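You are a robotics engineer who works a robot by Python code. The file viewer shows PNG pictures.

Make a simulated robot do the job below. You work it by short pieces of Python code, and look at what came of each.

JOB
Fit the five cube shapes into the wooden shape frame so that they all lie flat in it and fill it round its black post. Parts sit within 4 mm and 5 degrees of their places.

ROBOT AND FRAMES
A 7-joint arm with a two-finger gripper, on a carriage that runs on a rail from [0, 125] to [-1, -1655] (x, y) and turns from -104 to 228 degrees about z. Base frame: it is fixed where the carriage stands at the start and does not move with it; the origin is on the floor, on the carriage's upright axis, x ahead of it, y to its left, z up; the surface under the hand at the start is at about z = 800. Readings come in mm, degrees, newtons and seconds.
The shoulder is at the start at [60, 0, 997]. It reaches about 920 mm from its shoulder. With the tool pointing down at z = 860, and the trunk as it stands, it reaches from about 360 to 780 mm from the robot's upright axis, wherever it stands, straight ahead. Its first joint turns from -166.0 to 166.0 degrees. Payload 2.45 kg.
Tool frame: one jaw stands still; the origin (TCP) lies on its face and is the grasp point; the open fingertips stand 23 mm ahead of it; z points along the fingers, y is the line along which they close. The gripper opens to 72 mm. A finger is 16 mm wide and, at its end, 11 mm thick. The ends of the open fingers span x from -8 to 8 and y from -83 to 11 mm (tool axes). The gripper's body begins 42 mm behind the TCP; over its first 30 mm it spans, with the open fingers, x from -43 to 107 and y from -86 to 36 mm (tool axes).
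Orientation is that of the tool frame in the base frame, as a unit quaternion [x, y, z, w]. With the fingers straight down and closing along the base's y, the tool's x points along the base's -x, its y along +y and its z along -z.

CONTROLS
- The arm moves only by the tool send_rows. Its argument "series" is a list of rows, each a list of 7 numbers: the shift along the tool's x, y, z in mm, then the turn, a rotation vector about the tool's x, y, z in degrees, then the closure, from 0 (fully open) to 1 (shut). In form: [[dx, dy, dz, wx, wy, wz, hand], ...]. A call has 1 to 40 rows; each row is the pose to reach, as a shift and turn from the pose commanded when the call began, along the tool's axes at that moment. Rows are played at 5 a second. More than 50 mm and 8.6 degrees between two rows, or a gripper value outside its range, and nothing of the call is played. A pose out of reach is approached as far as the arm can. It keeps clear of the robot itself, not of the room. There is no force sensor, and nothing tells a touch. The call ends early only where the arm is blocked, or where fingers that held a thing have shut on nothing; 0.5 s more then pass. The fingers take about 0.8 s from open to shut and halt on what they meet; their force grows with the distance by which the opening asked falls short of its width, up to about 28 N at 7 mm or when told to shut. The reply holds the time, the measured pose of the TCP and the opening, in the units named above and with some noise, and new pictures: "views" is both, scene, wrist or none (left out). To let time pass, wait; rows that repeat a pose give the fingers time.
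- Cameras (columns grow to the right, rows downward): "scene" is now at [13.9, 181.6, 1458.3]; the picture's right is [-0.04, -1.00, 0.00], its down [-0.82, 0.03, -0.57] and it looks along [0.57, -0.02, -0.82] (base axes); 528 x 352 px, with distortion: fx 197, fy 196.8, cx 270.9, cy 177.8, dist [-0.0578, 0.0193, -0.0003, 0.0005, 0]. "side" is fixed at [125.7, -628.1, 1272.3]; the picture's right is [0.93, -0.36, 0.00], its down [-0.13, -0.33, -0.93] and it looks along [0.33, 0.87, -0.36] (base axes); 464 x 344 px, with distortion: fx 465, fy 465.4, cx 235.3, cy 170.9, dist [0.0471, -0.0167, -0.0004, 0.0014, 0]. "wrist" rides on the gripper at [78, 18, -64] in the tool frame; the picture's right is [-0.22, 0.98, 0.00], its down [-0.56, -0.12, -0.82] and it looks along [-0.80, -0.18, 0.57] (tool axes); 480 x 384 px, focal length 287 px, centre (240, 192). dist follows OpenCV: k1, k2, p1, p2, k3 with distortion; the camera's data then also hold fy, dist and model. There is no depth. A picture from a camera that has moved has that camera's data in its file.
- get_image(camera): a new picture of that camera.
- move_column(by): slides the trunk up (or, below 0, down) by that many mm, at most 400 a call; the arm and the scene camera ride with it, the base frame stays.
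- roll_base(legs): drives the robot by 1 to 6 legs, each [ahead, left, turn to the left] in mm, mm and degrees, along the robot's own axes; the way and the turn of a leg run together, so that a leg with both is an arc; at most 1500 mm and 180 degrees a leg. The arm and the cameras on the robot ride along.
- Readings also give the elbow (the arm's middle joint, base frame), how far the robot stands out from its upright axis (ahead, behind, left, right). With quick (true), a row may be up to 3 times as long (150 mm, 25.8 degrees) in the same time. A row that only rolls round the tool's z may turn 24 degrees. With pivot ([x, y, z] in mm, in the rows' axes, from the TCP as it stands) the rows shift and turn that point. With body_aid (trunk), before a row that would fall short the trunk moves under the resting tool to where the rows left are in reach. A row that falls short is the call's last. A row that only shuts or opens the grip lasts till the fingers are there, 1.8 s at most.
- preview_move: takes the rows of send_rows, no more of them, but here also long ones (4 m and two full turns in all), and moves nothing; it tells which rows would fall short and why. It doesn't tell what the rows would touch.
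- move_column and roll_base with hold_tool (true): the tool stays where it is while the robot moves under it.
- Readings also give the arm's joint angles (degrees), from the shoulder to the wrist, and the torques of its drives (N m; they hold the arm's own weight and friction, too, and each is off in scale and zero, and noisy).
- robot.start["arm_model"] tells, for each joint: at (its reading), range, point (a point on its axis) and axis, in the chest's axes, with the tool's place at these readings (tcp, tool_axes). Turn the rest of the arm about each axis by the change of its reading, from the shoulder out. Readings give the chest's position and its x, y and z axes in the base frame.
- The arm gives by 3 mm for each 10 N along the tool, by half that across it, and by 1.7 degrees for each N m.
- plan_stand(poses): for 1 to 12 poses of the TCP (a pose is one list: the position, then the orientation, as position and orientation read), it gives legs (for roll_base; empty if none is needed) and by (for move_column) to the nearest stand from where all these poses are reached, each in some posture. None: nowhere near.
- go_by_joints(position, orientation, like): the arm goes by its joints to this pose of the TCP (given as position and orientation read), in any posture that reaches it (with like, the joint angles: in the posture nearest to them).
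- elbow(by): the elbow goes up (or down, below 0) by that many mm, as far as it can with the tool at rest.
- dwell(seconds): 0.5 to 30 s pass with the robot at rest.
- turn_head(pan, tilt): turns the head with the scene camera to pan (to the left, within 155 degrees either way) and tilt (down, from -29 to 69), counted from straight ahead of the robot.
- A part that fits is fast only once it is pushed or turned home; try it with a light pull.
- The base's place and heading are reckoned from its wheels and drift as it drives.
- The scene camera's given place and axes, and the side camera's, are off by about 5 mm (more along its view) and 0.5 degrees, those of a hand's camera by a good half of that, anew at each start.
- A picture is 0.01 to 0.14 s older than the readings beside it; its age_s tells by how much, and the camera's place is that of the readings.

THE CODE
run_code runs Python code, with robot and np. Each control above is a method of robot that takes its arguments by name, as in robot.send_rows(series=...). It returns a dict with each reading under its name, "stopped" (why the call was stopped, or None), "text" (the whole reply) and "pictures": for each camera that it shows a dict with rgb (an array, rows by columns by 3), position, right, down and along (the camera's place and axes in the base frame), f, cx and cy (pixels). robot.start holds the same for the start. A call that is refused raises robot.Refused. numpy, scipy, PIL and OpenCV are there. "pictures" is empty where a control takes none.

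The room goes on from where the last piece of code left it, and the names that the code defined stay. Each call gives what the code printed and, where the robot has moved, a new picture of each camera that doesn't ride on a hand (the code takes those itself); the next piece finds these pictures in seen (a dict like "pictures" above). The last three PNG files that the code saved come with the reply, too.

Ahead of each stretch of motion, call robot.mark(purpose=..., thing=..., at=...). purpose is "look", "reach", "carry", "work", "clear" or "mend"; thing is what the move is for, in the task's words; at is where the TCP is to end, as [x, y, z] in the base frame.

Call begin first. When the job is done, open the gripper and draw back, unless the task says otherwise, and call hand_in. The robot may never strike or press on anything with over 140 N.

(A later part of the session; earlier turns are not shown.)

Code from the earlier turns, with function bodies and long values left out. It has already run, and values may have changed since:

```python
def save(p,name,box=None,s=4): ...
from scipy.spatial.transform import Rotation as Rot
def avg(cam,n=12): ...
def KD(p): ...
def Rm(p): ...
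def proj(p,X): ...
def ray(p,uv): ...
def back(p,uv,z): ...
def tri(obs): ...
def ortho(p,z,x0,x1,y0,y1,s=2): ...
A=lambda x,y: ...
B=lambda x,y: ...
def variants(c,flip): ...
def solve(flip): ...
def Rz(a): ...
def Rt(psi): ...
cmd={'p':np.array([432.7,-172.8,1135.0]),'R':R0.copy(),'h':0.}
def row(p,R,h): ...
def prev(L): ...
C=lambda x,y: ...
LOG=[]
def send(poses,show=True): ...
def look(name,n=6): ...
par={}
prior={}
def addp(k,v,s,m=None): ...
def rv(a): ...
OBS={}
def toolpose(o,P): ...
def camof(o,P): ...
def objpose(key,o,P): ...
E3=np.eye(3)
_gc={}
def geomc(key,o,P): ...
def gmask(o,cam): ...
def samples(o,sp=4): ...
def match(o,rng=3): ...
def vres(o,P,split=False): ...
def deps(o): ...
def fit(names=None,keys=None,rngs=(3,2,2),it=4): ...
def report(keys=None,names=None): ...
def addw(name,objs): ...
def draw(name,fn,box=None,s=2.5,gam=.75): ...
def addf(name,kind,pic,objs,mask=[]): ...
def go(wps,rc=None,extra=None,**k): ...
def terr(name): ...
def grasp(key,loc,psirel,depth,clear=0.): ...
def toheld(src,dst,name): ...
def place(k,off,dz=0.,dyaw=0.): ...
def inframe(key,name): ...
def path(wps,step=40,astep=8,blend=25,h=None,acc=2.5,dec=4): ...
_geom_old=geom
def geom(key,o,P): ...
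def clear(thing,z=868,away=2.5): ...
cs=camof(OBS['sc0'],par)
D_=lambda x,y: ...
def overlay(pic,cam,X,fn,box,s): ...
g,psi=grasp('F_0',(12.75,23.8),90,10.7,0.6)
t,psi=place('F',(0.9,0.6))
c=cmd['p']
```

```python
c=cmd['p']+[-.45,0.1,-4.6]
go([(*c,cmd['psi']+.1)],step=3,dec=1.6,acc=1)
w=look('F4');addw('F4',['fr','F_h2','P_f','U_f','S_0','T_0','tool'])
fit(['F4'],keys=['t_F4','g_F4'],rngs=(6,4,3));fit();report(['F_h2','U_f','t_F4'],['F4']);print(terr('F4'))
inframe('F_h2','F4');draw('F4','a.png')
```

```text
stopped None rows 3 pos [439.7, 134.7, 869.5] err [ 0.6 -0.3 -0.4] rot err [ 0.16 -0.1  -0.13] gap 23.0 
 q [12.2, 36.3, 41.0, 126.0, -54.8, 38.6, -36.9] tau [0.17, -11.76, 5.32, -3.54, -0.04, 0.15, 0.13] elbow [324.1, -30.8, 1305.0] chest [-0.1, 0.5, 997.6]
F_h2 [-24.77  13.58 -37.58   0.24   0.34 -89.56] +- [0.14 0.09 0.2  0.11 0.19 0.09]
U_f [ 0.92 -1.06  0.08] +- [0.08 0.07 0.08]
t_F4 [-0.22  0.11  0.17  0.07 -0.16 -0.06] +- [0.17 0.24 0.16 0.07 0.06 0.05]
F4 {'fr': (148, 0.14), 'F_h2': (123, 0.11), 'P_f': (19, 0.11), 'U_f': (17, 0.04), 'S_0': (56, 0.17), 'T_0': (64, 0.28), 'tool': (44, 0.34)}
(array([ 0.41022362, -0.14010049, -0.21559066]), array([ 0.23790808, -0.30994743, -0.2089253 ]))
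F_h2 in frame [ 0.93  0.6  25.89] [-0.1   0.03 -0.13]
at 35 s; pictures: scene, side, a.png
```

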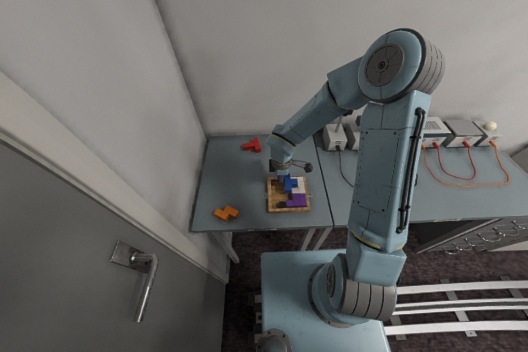

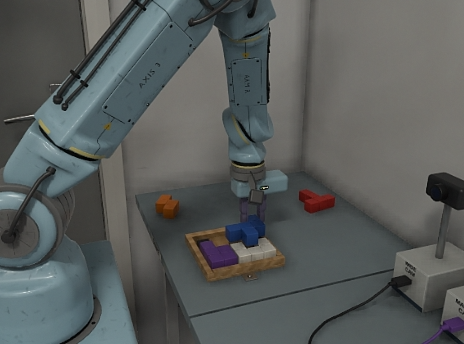

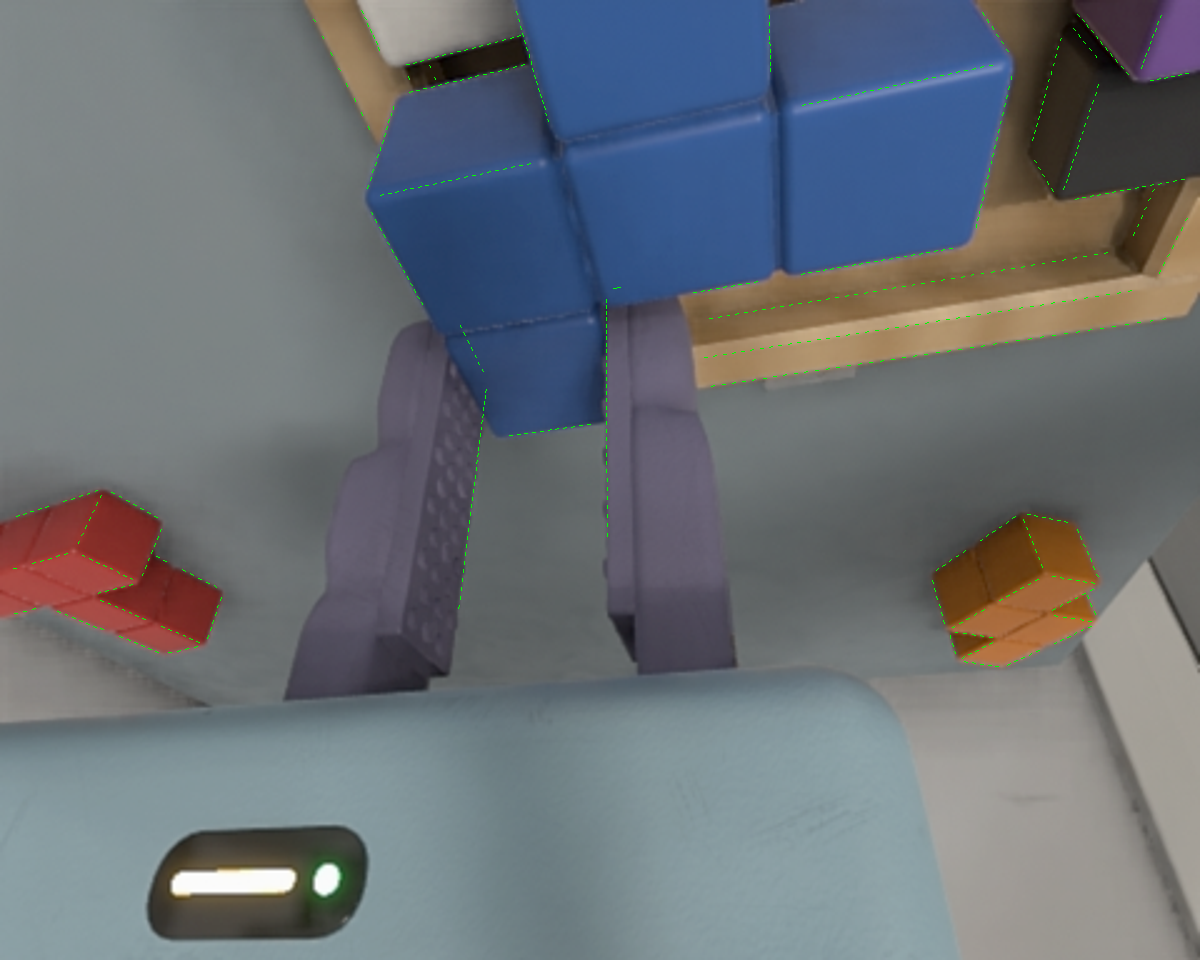

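```python
c=cmd['p']+[0.1,0,-5]
go([(*c,cmd['psi'])],step=3,dec=1.6,acc=1.5)
w=look('F5');addp('F_h3',par['F_h2'],[1,1,1.5,3,3,2]);addw('F5',['fr','F_h3','P_f','S_0','T_0','tool'])
fit(['F5'],keys=['t_F5','g_F5','F_h3'],rngs=(8,6,4,3,2));report(['F_h2','F_h3','t_F5'],['F5']);print(terr('F5'))
d,a=inframe('F_h3','F5');draw('F5','a.png')
if abs(par['F_h3']-par['F_h2']).max()<.5 and d[2]<22:
    c=cmd['p']-d
    go([(*(c+[1.2,-.4,10]),cmd['psi']),(*(c+[1.9,-1.2,5]),cmd['psi']),(*(c+[1.9,-1.2,1.2]),cmd['psi'])],step=5,dec=3,acc=1.5,blend=2)
    w=look('F6');addp('F_h4',par['F_h2'],[1,1,1.5,3,3,2]);addp('U_f2',par['U_f'],[1,1,.5]);addw('F6',['fr','F_h4','P_f','U_f2','S_0','T_0','tool'])
    fit(['F6'],keys=['t_F6','g_F6','F_h4','U_f2'],rngs=(6,4,3,2));report(['F_h4','U_f2','t_F6'],['F6']);print(terr('F6'))
    d,a=inframe('F_h4','F6');draw('F6','a.png')
```

```text
stopped None rows 3 pos [439.6, 136.1, 863.9] err [ 0.4  1.1 -1. ] rot err [ 0.16 -0.26 -0.29] gap 23.0 
 q [11.5, 36.8, 40.2, 126.1, -55.4, 37.8, -35.8] tau [0.2, -11.92, 5.46, -3.14, -0.06, 0.07, 0.18] elbow [326.4, -29.7, 1304.4] chest [-0.1, 0.5, 997.6]
F_h2 [-24.77  13.58 -37.58   0.24   0.34 -89.56] +- [0.14 0.09 0.2  0.11 0.19 0.09]
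F_h3 [-24.63  13.47 -37.74   0.08   0.35 -89.7 ] +- [0.08 0.05 0.07 0.15 0.26 0.09]
t_F5 [ 0.08  0.2   0.    0.11 -0.13  0.01] +- [0.08 0.08 0.08 0.04 0.03 0.03]
F5 {'fr': (162, 0.17), 'F_h3': (122, 0.14), 'P_f': (19, 0.18), 'S_0': (58, 0.14), 'T_0': (63, 0.27), 'tool': (44, 0.35)}
(array([ 0.61511682,  0.2764224 , -0.28235276]), array([ 0.27121865, -0.35080836, -0.2304666 ]))
F_h3 in frame [ 1.36  1.17 20.64] [-0.08 -0.16 -0.3 ]
stopped None rows 6 pos [440.8, 133.7, 844.5] err [ 1.   1.1 -1. ] rot err [ 0.16 -0.1  -0.13] gap 23.0 
 q [9.7, 38.8, 37.3, 126.5, -57.7, 35.0, -32.9] tau [1.14, -12.64, 4.78, -4.08, -0.24, -0.08, 0.15] elbow [339.4, -25.6, 1296.8] chest [-0.4, 0.5, 997.6]
F_h4 [-24.29  13.44 -37.81  -0.44  -0.55 -90.05] +- [0.12 0.07 0.1  0.44 0.36 0.38]
U_f2 [ 0.99 -1.02 -0.02] +- [0.09 0.06 0.09]
t_F6 [-1.02 -0.19  0.1  -0.   -0.07  0.01] +- [0.06 0.06 0.06 0.03 0.03 0.02]
F6 {'fr': (182, 0.17), 'F_h4': (89, 0.16), 'P_f': (30, 0.25), 'U_f2': (60, 0.08), 'S_0': (62, 0.2), 'T_0': (52, 0.2), 'tool': (43, 0.25)}
(array([-0.3703201 ,  0.25554274, -0.20256412]), array([ 0.18868212, -0.1036737 , -0.09475067]))
F_h4 in frame [ 0.84 -0.97  1.3 ] [ 0.74 -0.44 -0.52]
at 38 s; pictures: scene, side, a.png
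```

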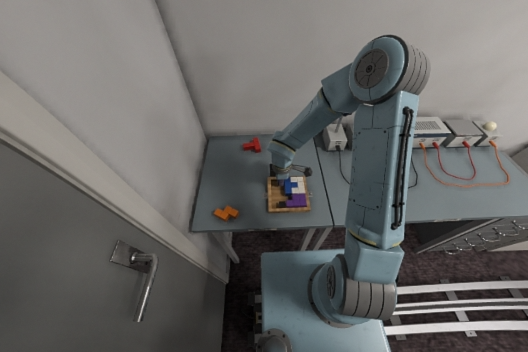

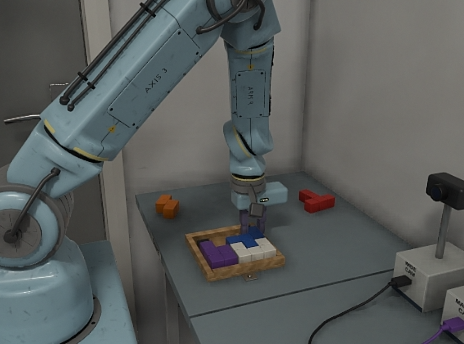

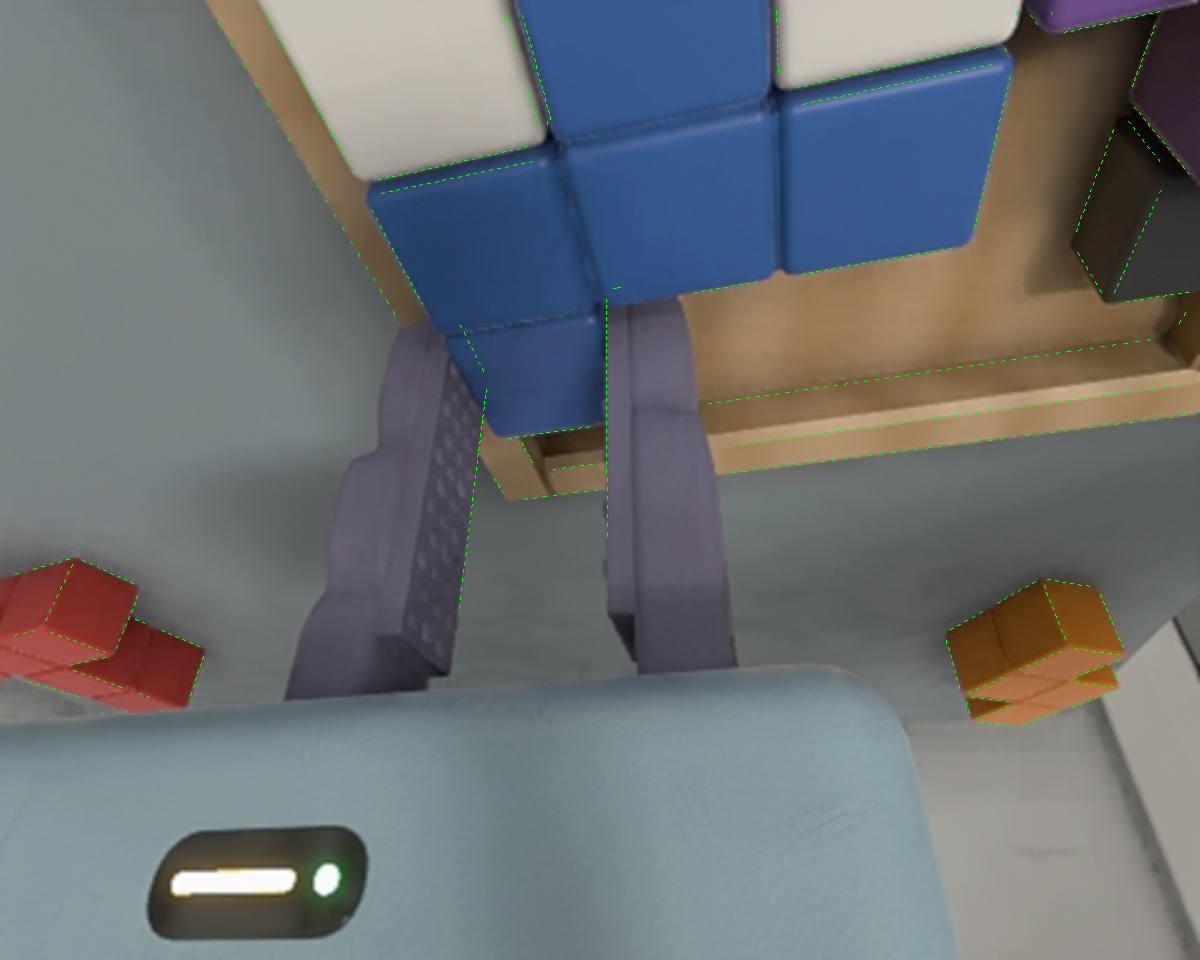

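```python
R=cmd['R'];t1=cmd['p']+[.6,-.4,-.3];t2=cmd['p']+[.6,-.4,-1.0]
send([(t1,R,1.0),(t2,R,1.0),(t2,R,1-38/72)])
w=look('F7');addp('U_f3',par['U_f2'],[2,2,1]);addp('F_f',[1.8,-1,0],[3,3,3]);addw('F7',['fr','P_f','U_f3','F_f','S_0','T_0','tool'])
fit(['F7'],keys=['t_F7','g_F7','U_f3','F_f'],rngs=(6,4,3,2));report(['U_f3','F_f','t_F7'],['F7']);print(terr('F7'))
draw('F7','a.png')
c7=camof(OBS['F4'],par)
print('left wall',back(c7,[D_(800,675),D_(1040,665),D_(1085,640)],800.5))
print('door handle',[back(cs,[(150,262),(138,320)],z) for z in (1000,1050)])
print(robot.plan_stand(poses=[[*grasp('S_0',(-12.2,0),90,10)[0],*Rot.from_matrix(Rt(150)).as_quat()]]))
```

```text
stopped None rows 3 pos [439.0, 133.7, 844.2] err [-1.4  1.5 -0.3] rot err [0.08 0.3  0.04] gap 38.6 
 q [10.0, 39.0, 37.5, 126.4, -57.5, 35.1, -33.4] tau [2.6, -12.83, 3.24, -4.59, -0.67, -0.12, 0.18] elbow [338.0, -22.6, 1291.8] chest [-0.6, 0.6, 997.6]
U_f3 [ 0.96 -0.99  0.01] +- [0.08 0.06 0.07]
F_f [ 1.06 -0.88 -0.31] +- [0.07 0.08 0.12]
t_F7 [-0.57  0.36  0.    0.2  -0.05  0.04] +- [0.06 0.06 0.05 0.03 0.04 0.03]
F7 {'fr': (203, 0.16), 'P_f': (33, 0.37), 'U_f3': (77, 0.08), 'F_f': (105, 0.31), 'S_0': (62, 0.18), 'T_0': (42, 0.22), 'tool': (49, 0.18)}
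(array([-1.02368949,  0.49275912, -0.15692675]), array([0.3192863 , 0.1682753 , 0.09979083]))
left wall [[402.19105787 445.98452213 800.5       ]
 [280.76969731 457.01177596 800.5       ]
 [268.6893202  425.27690148 800.5       ]]
door handle [array([[ 120.588111  ,  455.69858495, 1000.        ],
       [  12.09521428,  447.11248127, 1000.        ]]), array([[ 109.18402203,  426.17909058, 1050.        ],
       [  12.46362512,  418.52465991, 1050.        ]])]
{'stopped': None, 'text': 'legs: []\nby: 0.0', 'legs': [], 'by': 0.0, 'pictures': {}}
at 39 s; pictures: scene, side, a.png
```

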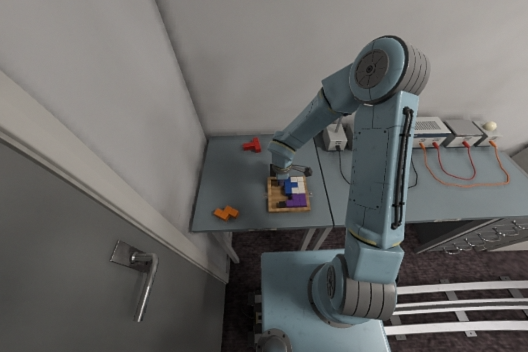

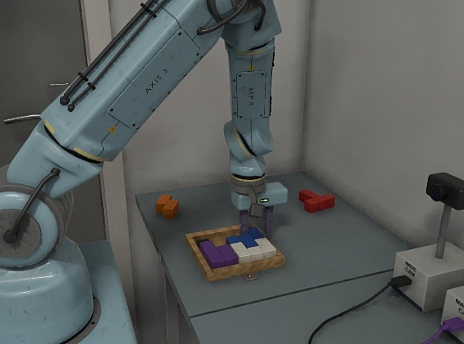

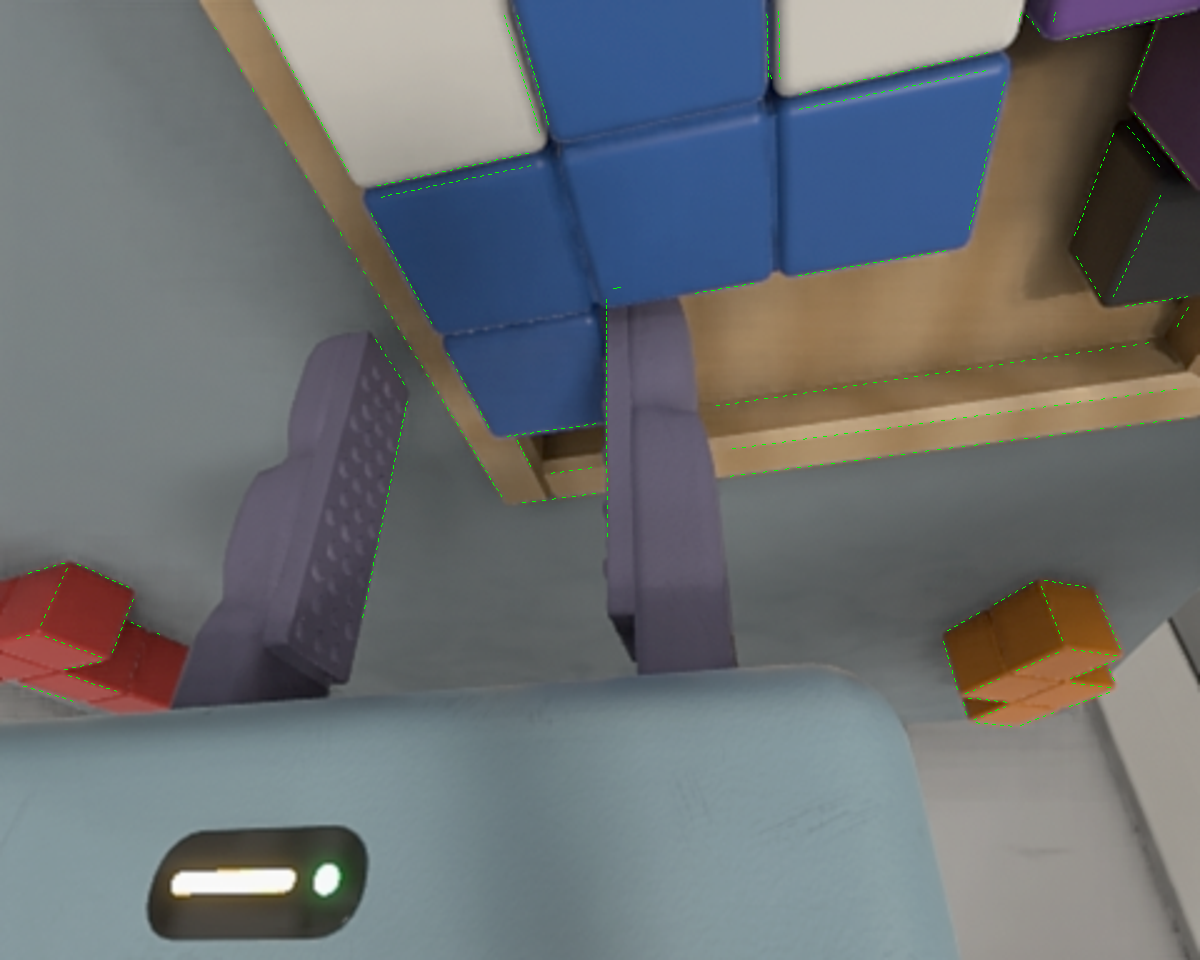

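```python
draw('F7','a.png',(190,100,480,220),5,gam=1)
draw('U5','b.png',(290,110,480,200),7,gam=.7)
draw('P7','c.png',(270,60,480,200),6,gam=1)
```

```text
at 39 s; pictures: a.png, b.png, c.png
```

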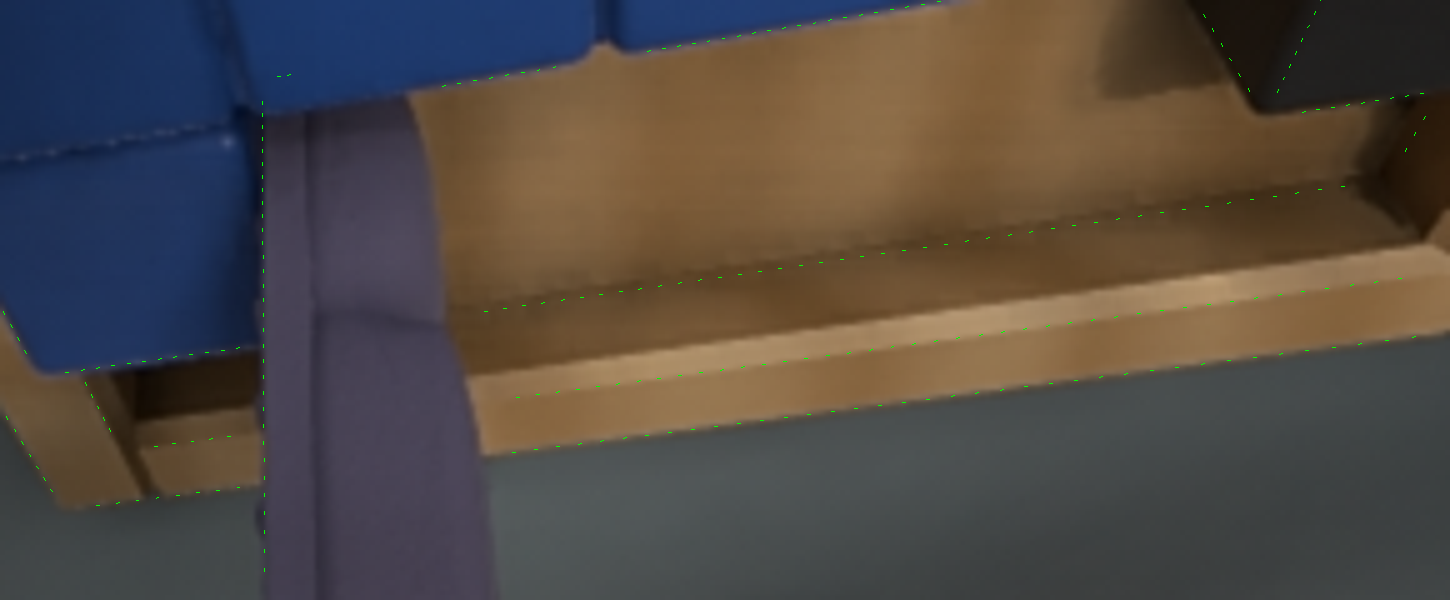

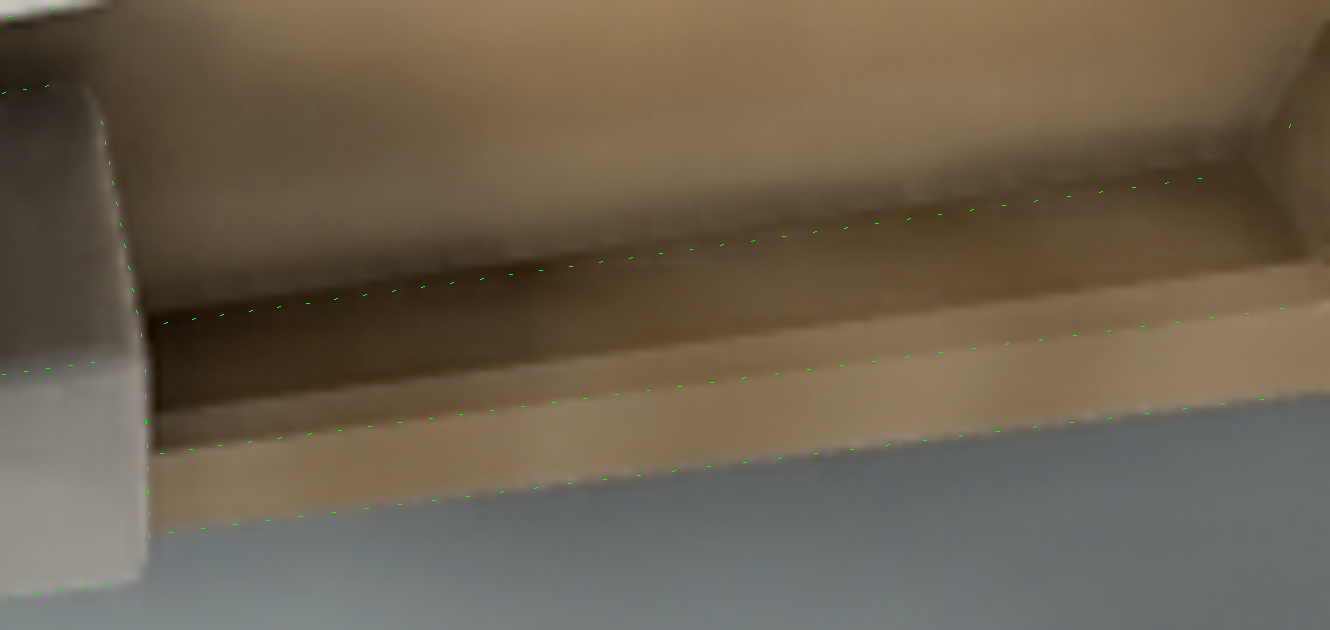

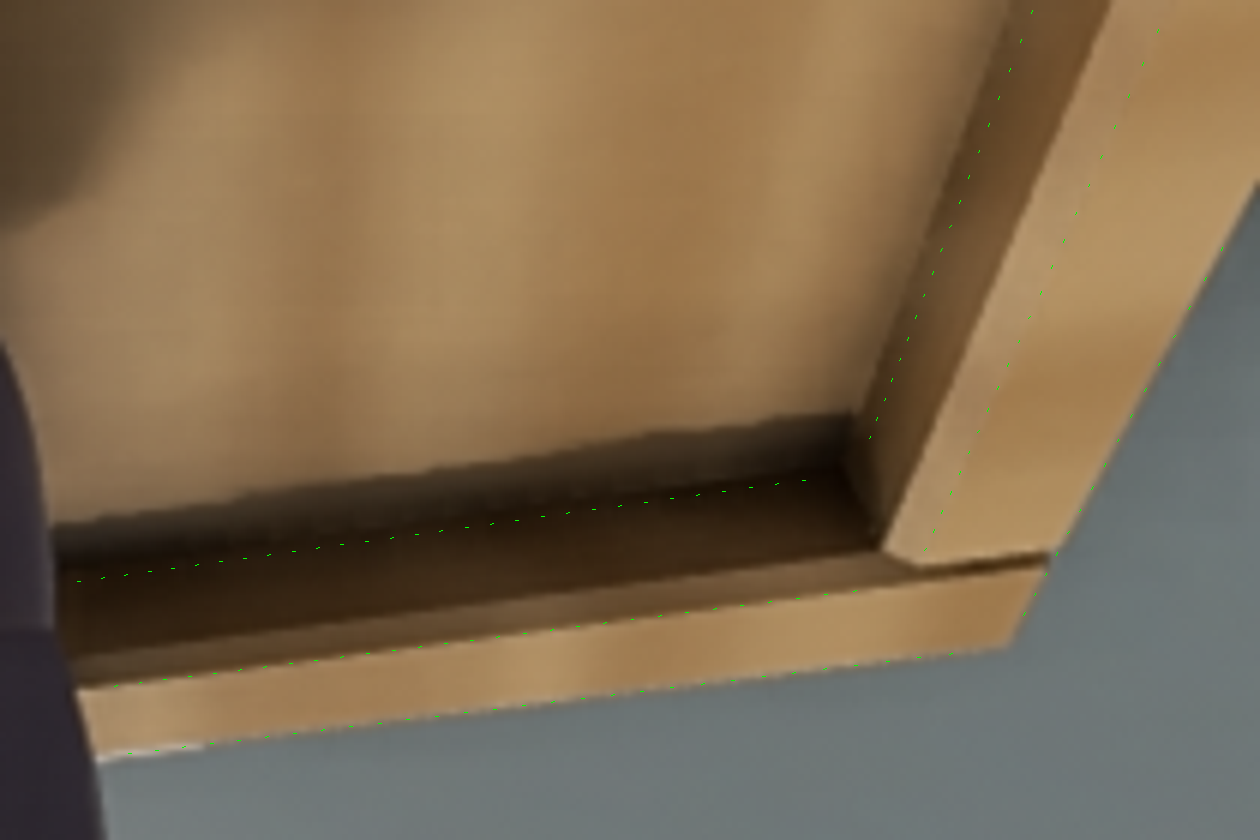

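```python
_geom2=geom
addp('frd',[*par['frd'],2,2],[3,3,4,3,2,4,3,3,.7,1,1])
def geom(key,o,P):
    if key!='fr': return _geom_old(key,o,P)
    P2=dict(P);P2['frd']=P['frd'][:9];E,bx=_geom2(key,o,P2);E=[e.copy() for e in E];bx=list(bx)
    ou,inn,rim,fl=P['frd'][:4];cw_,ch=P['frd'][9:];Z=E3[2];ed=[];i2=inn-cw_
    for j,n in enumerate((E3[0],E3[1],-E3[0],-E3[1])):
        t=np.array([-n[1],n[0],0]);m=(Z-n)/2**.5
        E[2][6*j+3]=m;E[0][6*j+4]=n*i2-t*(i2-3)+Z*fl;E[1][6*j+4]=n*i2+t*(i2-3)+Z*fl
        ed.append((n*i2-t*(i2-3)+Z*(rim-ch),n*i2+t*(i2-3)+Z*(rim-ch),-n,m,0,0))
        bx.append((n*(ou+i2)/2+Z*(rim-ch)/2,abs(n)*(ou-i2)/2+abs(t)*ou+Z*(rim-ch)/2))
    return [np.concatenate([E[k],np.array([e[k] for e in ed])]) for k in range(6)],bx
_gc.clear()
OBS['F7']['objs']=['fr','P_f','U_f','F_f','S_0','T_0','tool']
fit(rngs=(3,2,2));report(['he','zt','cube','fr','frd','pad','P_f','U_f','F_f','S_0','T_0'],['F7','P7','U5'])
draw('F7','a.png')
g,psi=grasp('S_0',(-12.1,-1.2),90,10.5,3.5);print(g,psi)
c=cmd['p']
prev([((c[0],c[1],880),90),((g[0],g[1],880),psi),(g,psi),((g[0],g[1],885),psi),((413,158,885),90),((413,158,844),90)])
print(LOG[-1]['text'])
```

```text
he [ 2.65 -1.59 -1.21  0.17  0.11 -0.22] +- [0.14 0.12 0.2  0.03 0.04 0.06]
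zt [800.2] +- [0.23]
cube [25.03 24.71 25.3   2.26] +- [0.04 0.06 0.09 0.11]
fr [399.91 109.73  -0.01] +- [0.14 0.15 0.07]
frd [ 75.25  65.31  18.03   6.11  12.14  21.91 -50.7   24.85   1.1    1.92   2.16] +- [0.09 0.08 0.12 0.12 0.16 0.23 0.1  0.07 0.54 0.07 0.07]
pad [ 0.91  7.7  23.01] +- [0.05 0.07 0.14]
P_f [-0.83 -0.68 -0.03] +- [0.05 0.05 0.06]
U_f [ 0.97 -1.01  0.07] +- [0.06 0.05 0.05]
F_f [ 1.06 -0.94 -0.27] +- [0.06 0.08 0.12]
S_0 [313.61 343.69  60.28] +- [0.35 0.5  0.2 ]
T_0 [658.11 253.23 190.61] +- [0.37 0.31 0.13]
F7 {'fr': (259, 0.11), 'P_f': (34, 0.19), 'U_f': (77, 0.11), 'F_f': (104, 0.24), 'S_0': (62, 0.16), 'T_0': (42, 0.22), 'tool': (49, 0.16)}
P7 {'fr': (239, 0.08), 'P_h2': (99, 0.14), 'tool': (50, 0.15)}
U5 {'fr': (185, 0.1), 'P_f': (54, 0.16), 'U_f': (97, 0.18), 'tool': (51, 0.08)}
[306.91419296 329.5439767  837.99473028] 150.2781593184905
every row is in reach
time_s: 38.6
position: [439.0, 133.7, 844.2]
orientation: [-0.705, 0.709, 0.003, -0.002]
finger_gap: 38.6
joint angles: [10.0, 39.0, 37.5, 126.4, -57.5, 35.1, -33.4]
joint torques: [2.6, -12.83, 3.24, -4.59, -0.67, -0.12, 0.18]
elbow: [338.0, -22.6, 1291.8]
joints allow a turn about the tool's z of: [360.0, -150.0]
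trunk travel left (down, up): [-480.0, 110.0]
robot x, y, heading: [3.2, 0.3, 0.1]
stands out: [518.0, 228.0, 335.0, 1865.0]
chest position: [-0.6, 0.6, 997.6]
chest axes: [[1.0, 0.0001, 0.0004], [-0.0001, 1.0, -0.0001], [-0.0004, 0.0001, 1.0]]
head pan, tilt: [-2.3, 55.2]
at 39 s; pictures: scene, side, a.png
```

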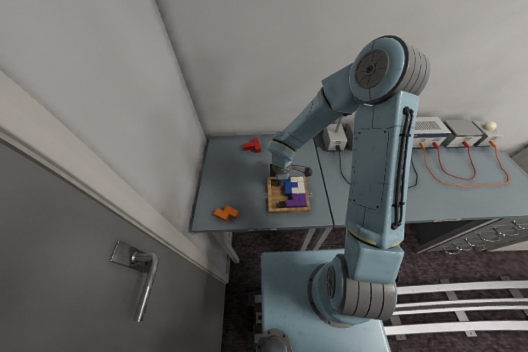

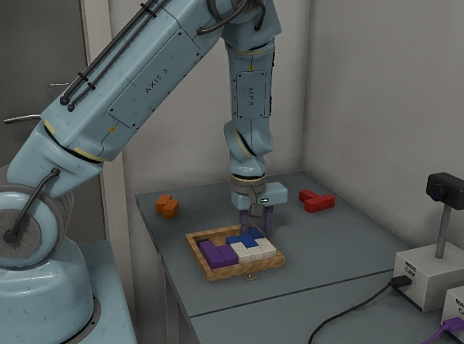

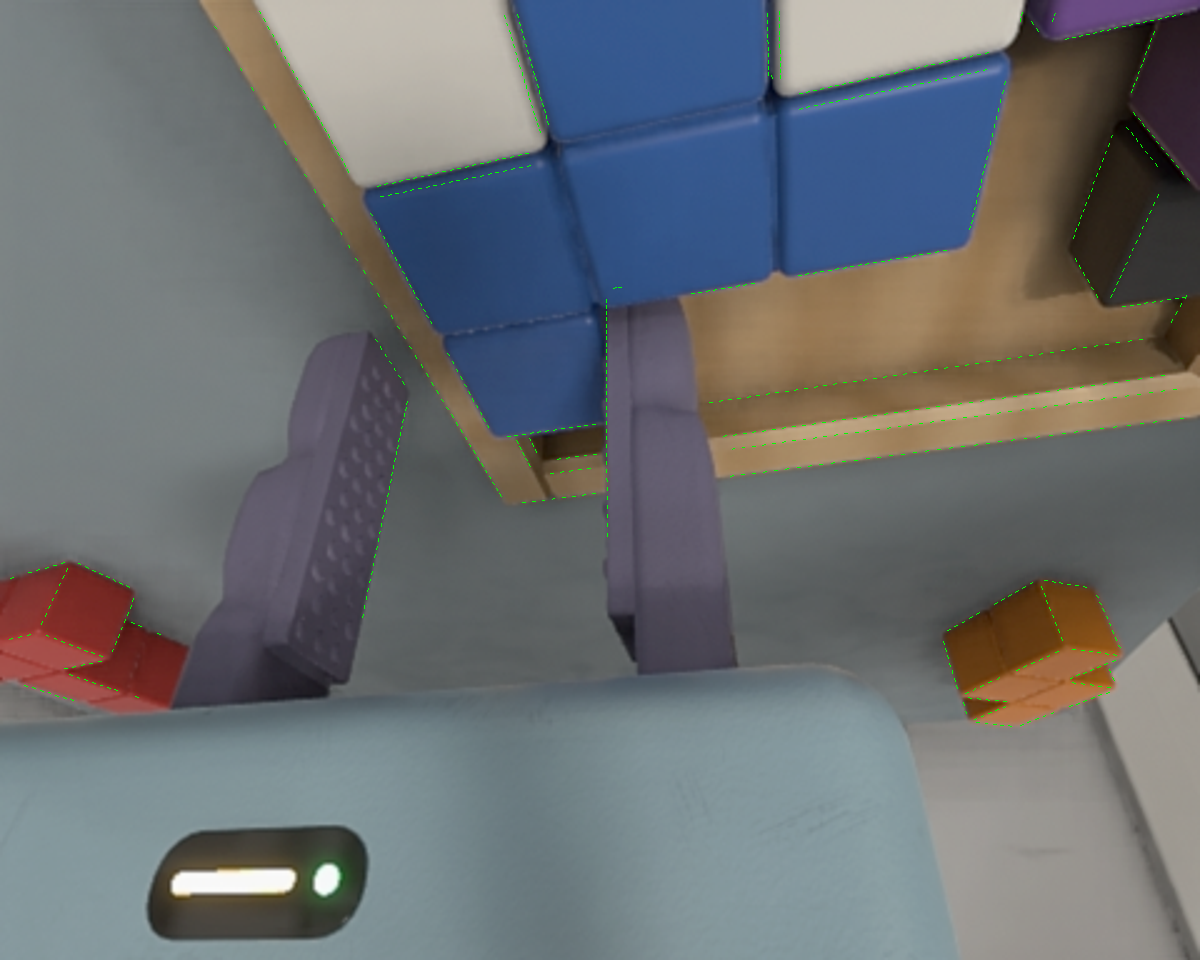

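```python
clear('blue F cube shape',away=3)
w=look('F8');addw('F8',['fr','P_f','U_f','F_f','S_0','T_0','tool']);prior['t_F8']=(np.zeros(6),np.array([1,1,2,.2,.2,.2]));fit(['F8'],keys=['t_F8'],rngs=(8,6,4,3));report(['t_F8'],['F8'])
robot.mark(purpose='reach',thing='orange S cube shape',at=g.round(1).tolist())
c=cmd['p']
go([(c[0]-15,c[1]+24,884,cmd['psi']+7),(g[0]+9,g[1]-15,884,psi),(g[0],g[1],859,psi)],step=35,astep=8.3,blend=20,acc=2,dec=4,h=1-62/72)
w=look('S1');addw('S1',['S_0','tool'])
fit(['S1'],keys=['t_S1','g_S1'],rngs=(8,6,4,3));report(['t_S1'],['S1']);draw('S1','a.png');draw('F8','b.png')
```

```text
stopped None rows 3 pos [438.2, 131.6, 866.5] err [ 0.8 -0.6 -1.5] rot err [ 0.08 -0.02 -0.13] gap 38.6 
 q [12.3, 36.3, 40.5, 126.3, -54.7, 38.0, -37.2] tau [1.05, -11.97, 5.71, -3.2, 0.03, 0.17, 0.13] elbow [322.6, -30.5, 1305.2] chest [-0.1, 0.6, 997.5]
t_F8 [ 0.79  0.19  0.33  0.   -0.11  0.03] +- [0.04 0.05 0.05 0.03 0.03 0.02]
F8 {'fr': (281, 0.11), 'P_f': (25, 0.26), 'U_f': (26, 0.11), 'F_f': (95, 0.77), 'S_0': (56, 0.21), 'T_0': (51, 0.35), 'tool': (53, 0.73)}
stopped None rows 11 pos [306.9, 329.3, 857.9] err [-0.  -0.2 -1.1] rot err [-0.05  0.15 -0.15] gap 62.2 
 q [-15.1, 43.5, 51.0, 124.4, -68.2, 46.4, -56.6] tau [0.82, -12.8, 7.83, -2.59, 0.06, -0.01, 0.19] elbow [339.4, 105.4, 1275.8] chest [-0.1, 0.6, 997.6]
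t_S1 [-0.58  1.12 -0.13  0.38  0.14  0.29] +- [0.13 0.1  0.13 0.11 0.14 0.09]
S1 {'S_0': (142, 0.34), 'tool': (52, 0.14)}
at 42 s; pictures: scene, side, a.png, b.png
```

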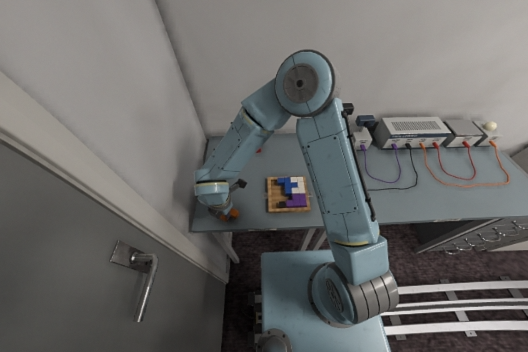

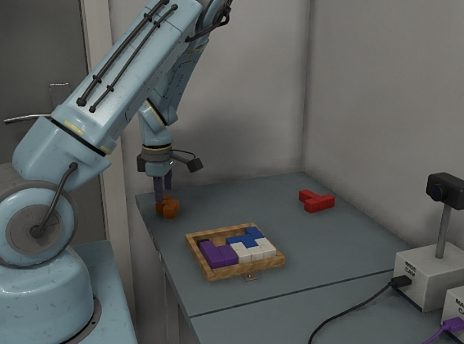

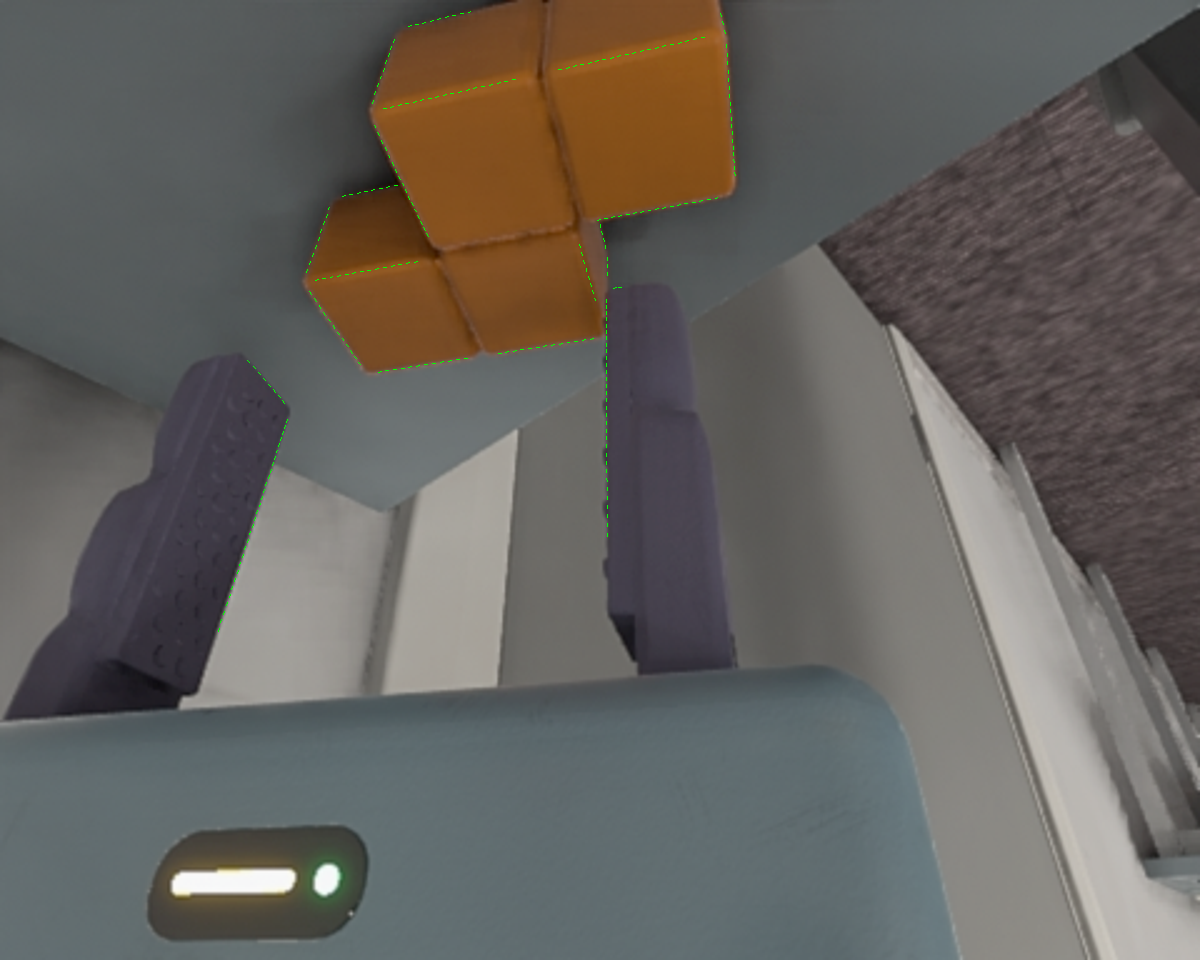

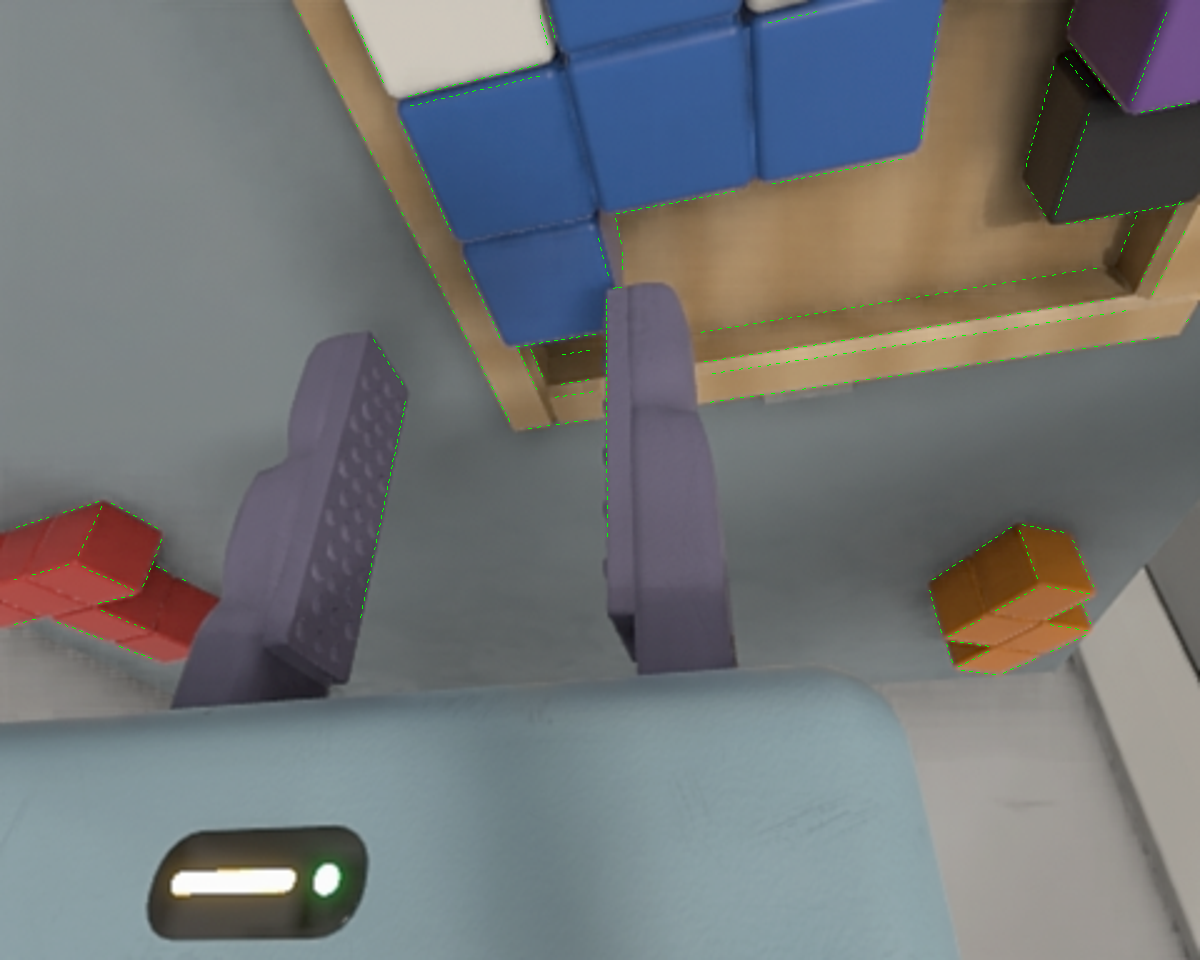

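```python
OF8=OBS.pop('F8')
fit();report(['S_0','t_S1'],['S1']);print(terr('S1'))
g,psi=grasp('S_0',(-12.1,-1.0),90,10.5,0.8);print(g,psi)
go([(*g,psi)],step=10,dec=3,acc=1.5,extra=[1.0],rc=[0,0,.1])
w=look('S2');addw('S2',['S_h','tool']);toheld('S_0','S_h','S2');print(par['S_h'])
fit(['S2'],keys=['S_h','g_S2'],rngs=(6,4,3,2));report(['S_h','g_S2'],['S2']);print(terr('S2'),objpose('S_h',OBS['S2'],par)[0])
draw('S2','a.png')
```

```text
S_0 [313.97 343.11  60.03] +- [0.29 0.36 0.15]
t_S1 [-0.29  0.58 -0.11  0.28  0.1   0.14] +- [0.29 0.35 0.19 0.12 0.14 0.13]
S1 {'S_0': (116, 0.25), 'tool': (52, 0.12)}
(array([-0.13966323,  0.34954252, -0.80654495]), array([0.25673081, 0.23430167, 0.04825406]))
[308.38980282 331.4343054  838.03085327] 150.03110536135642
stopped None rows 5 pos [307.8, 333.8, 836.3] err [-0.6  2.4 -1.7] rot err [0.03 0.11 0.07] gap 48.4 
 q [-17.2, 45.7, 48.1, 124.1, -70.8, 44.3, -53.5] tau [0.44, -12.58, 7.51, -2.67, -0.06, 0.07, 0.14] elbow [346.1, 119.1, 1261.9] chest [-0.2, 0.5, 997.6]
[  0.77868996 -12.00628351 -37.21607027   0.           0.         -90.1871735 ]
S_h [ -0.14 -11.71 -36.98   0.03   0.68 -90.24] +- [0.09 0.12 0.1  0.21 0.26 0.15]
g_S2 [0.02] +- [0.07]
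S2 {'S_h': (117, 0.15), 'tool': (43, 0.1)}
(array([ 0.40501936,  0.87453699, -0.56324792]), array([-0.01080139,  0.17701348,  0.08729976])) [314.62171985 342.39665128 800.46872824]
at 44 s; pictures: scene, side, a.png
```

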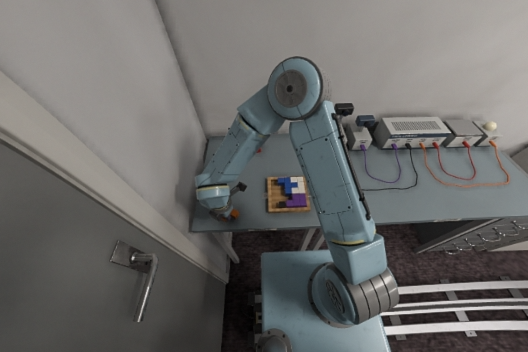

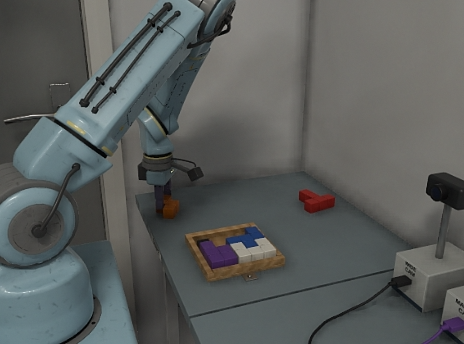

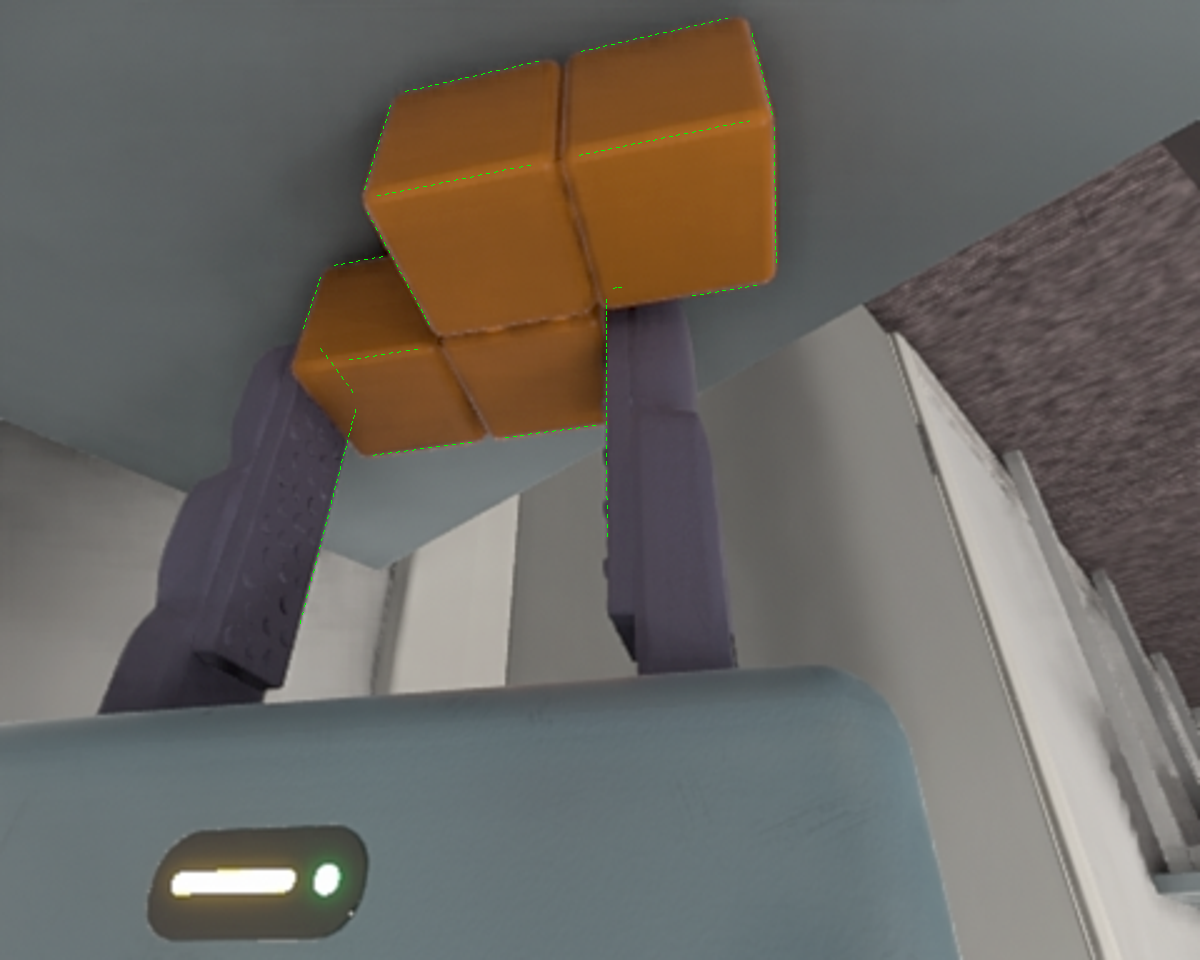

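```python
t,psi=place('S',(-.4,0.5));print(t,psi)
robot.mark(purpose='carry',thing='orange S cube shape',at=t.round(1).tolist())
c=cmd['p']
go([(c[0],c[1],888,cmd['psi']),(t[0],t[1],888,psi),(t[0],t[1],t[2]+30,psi)],step=30,astep=8.3,blend=16,dec=4)
w=look('S3');addp('S_h2',par['S_h'],[1,1,1.5,2,2,2]);addp('F_f2',par['F_f'],[2,2,2]);addw('S3',['fr','S_h2','P_f','F_f2','tool'])
fit(['S3'],keys=['t_S3','S_h2','g_S3','F_f2'],rngs=(8,6,4,3));fit();report(['fr','frd','S_h','S_h2','F_f2','t_S3'],['S3']);print(terr('S3'))
inframe('S_h2','S3');draw('S3','a.png')
```

```text
[412.87333749 160.27166623 843.2805097 ] 90.2419443324518
stopped None rows 12 pos [412.9, 159.1, 872.9] err [ 0.  -1.2 -0.4] rot err [-0.16 -0.    0.06] gap 48.4 
 q [8.8, 34.7, 42.1, 128.7, -55.2, 37.8, -31.7] tau [-0.17, -11.58, 5.31, -3.25, -0.15, 0.08, 0.15] elbow [318.3, -12.9, 1312.5] chest [0.4, 0.7, 996.2]
fr [399.98 109.69   0.  ] +- [0.13 0.13 0.06]
frd [ 75.19  65.27  17.96   6.08  12.12  21.83 -50.65  24.83   1.05   1.95   2.13] +- [0.08 0.08 0.11 0.11 0.16 0.22 0.1  0.07 0.53 0.07 0.07]
S_h [ -0.15 -11.72 -36.99   0.03   0.67 -90.25] +- [0.14 0.13 0.19 0.21 0.26 0.16]
S_h2 [  0.08 -11.71 -36.83  -0.21   0.15 -89.93] +- [0.13 0.13 0.2  0.24 0.3  0.15]
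F_f2 [ 0.79 -1.11 -0.05] +- [0.13 0.16 0.22]
t_S3 [ 0.14 -0.09  0.22  0.01 -0.08 -0.01] +- [0.21 0.23 0.14 0.11 0.11 0.1 ]
S3 {'fr': (175, 0.08), 'S_h2': (122, 0.15), 'F_f2': (42, 0.05), 'tool': (43, 0.18)}
(array([ 0.81960023, -1.27502862,  0.11598637]), array([-0.11565435, -0.10002535,  0.03840108]))
S_h2 in frame [ 0.49 -0.6  30.31] [-0.26 -0.31  0.45]
at 47 s; pictures: scene, side, a.png
```

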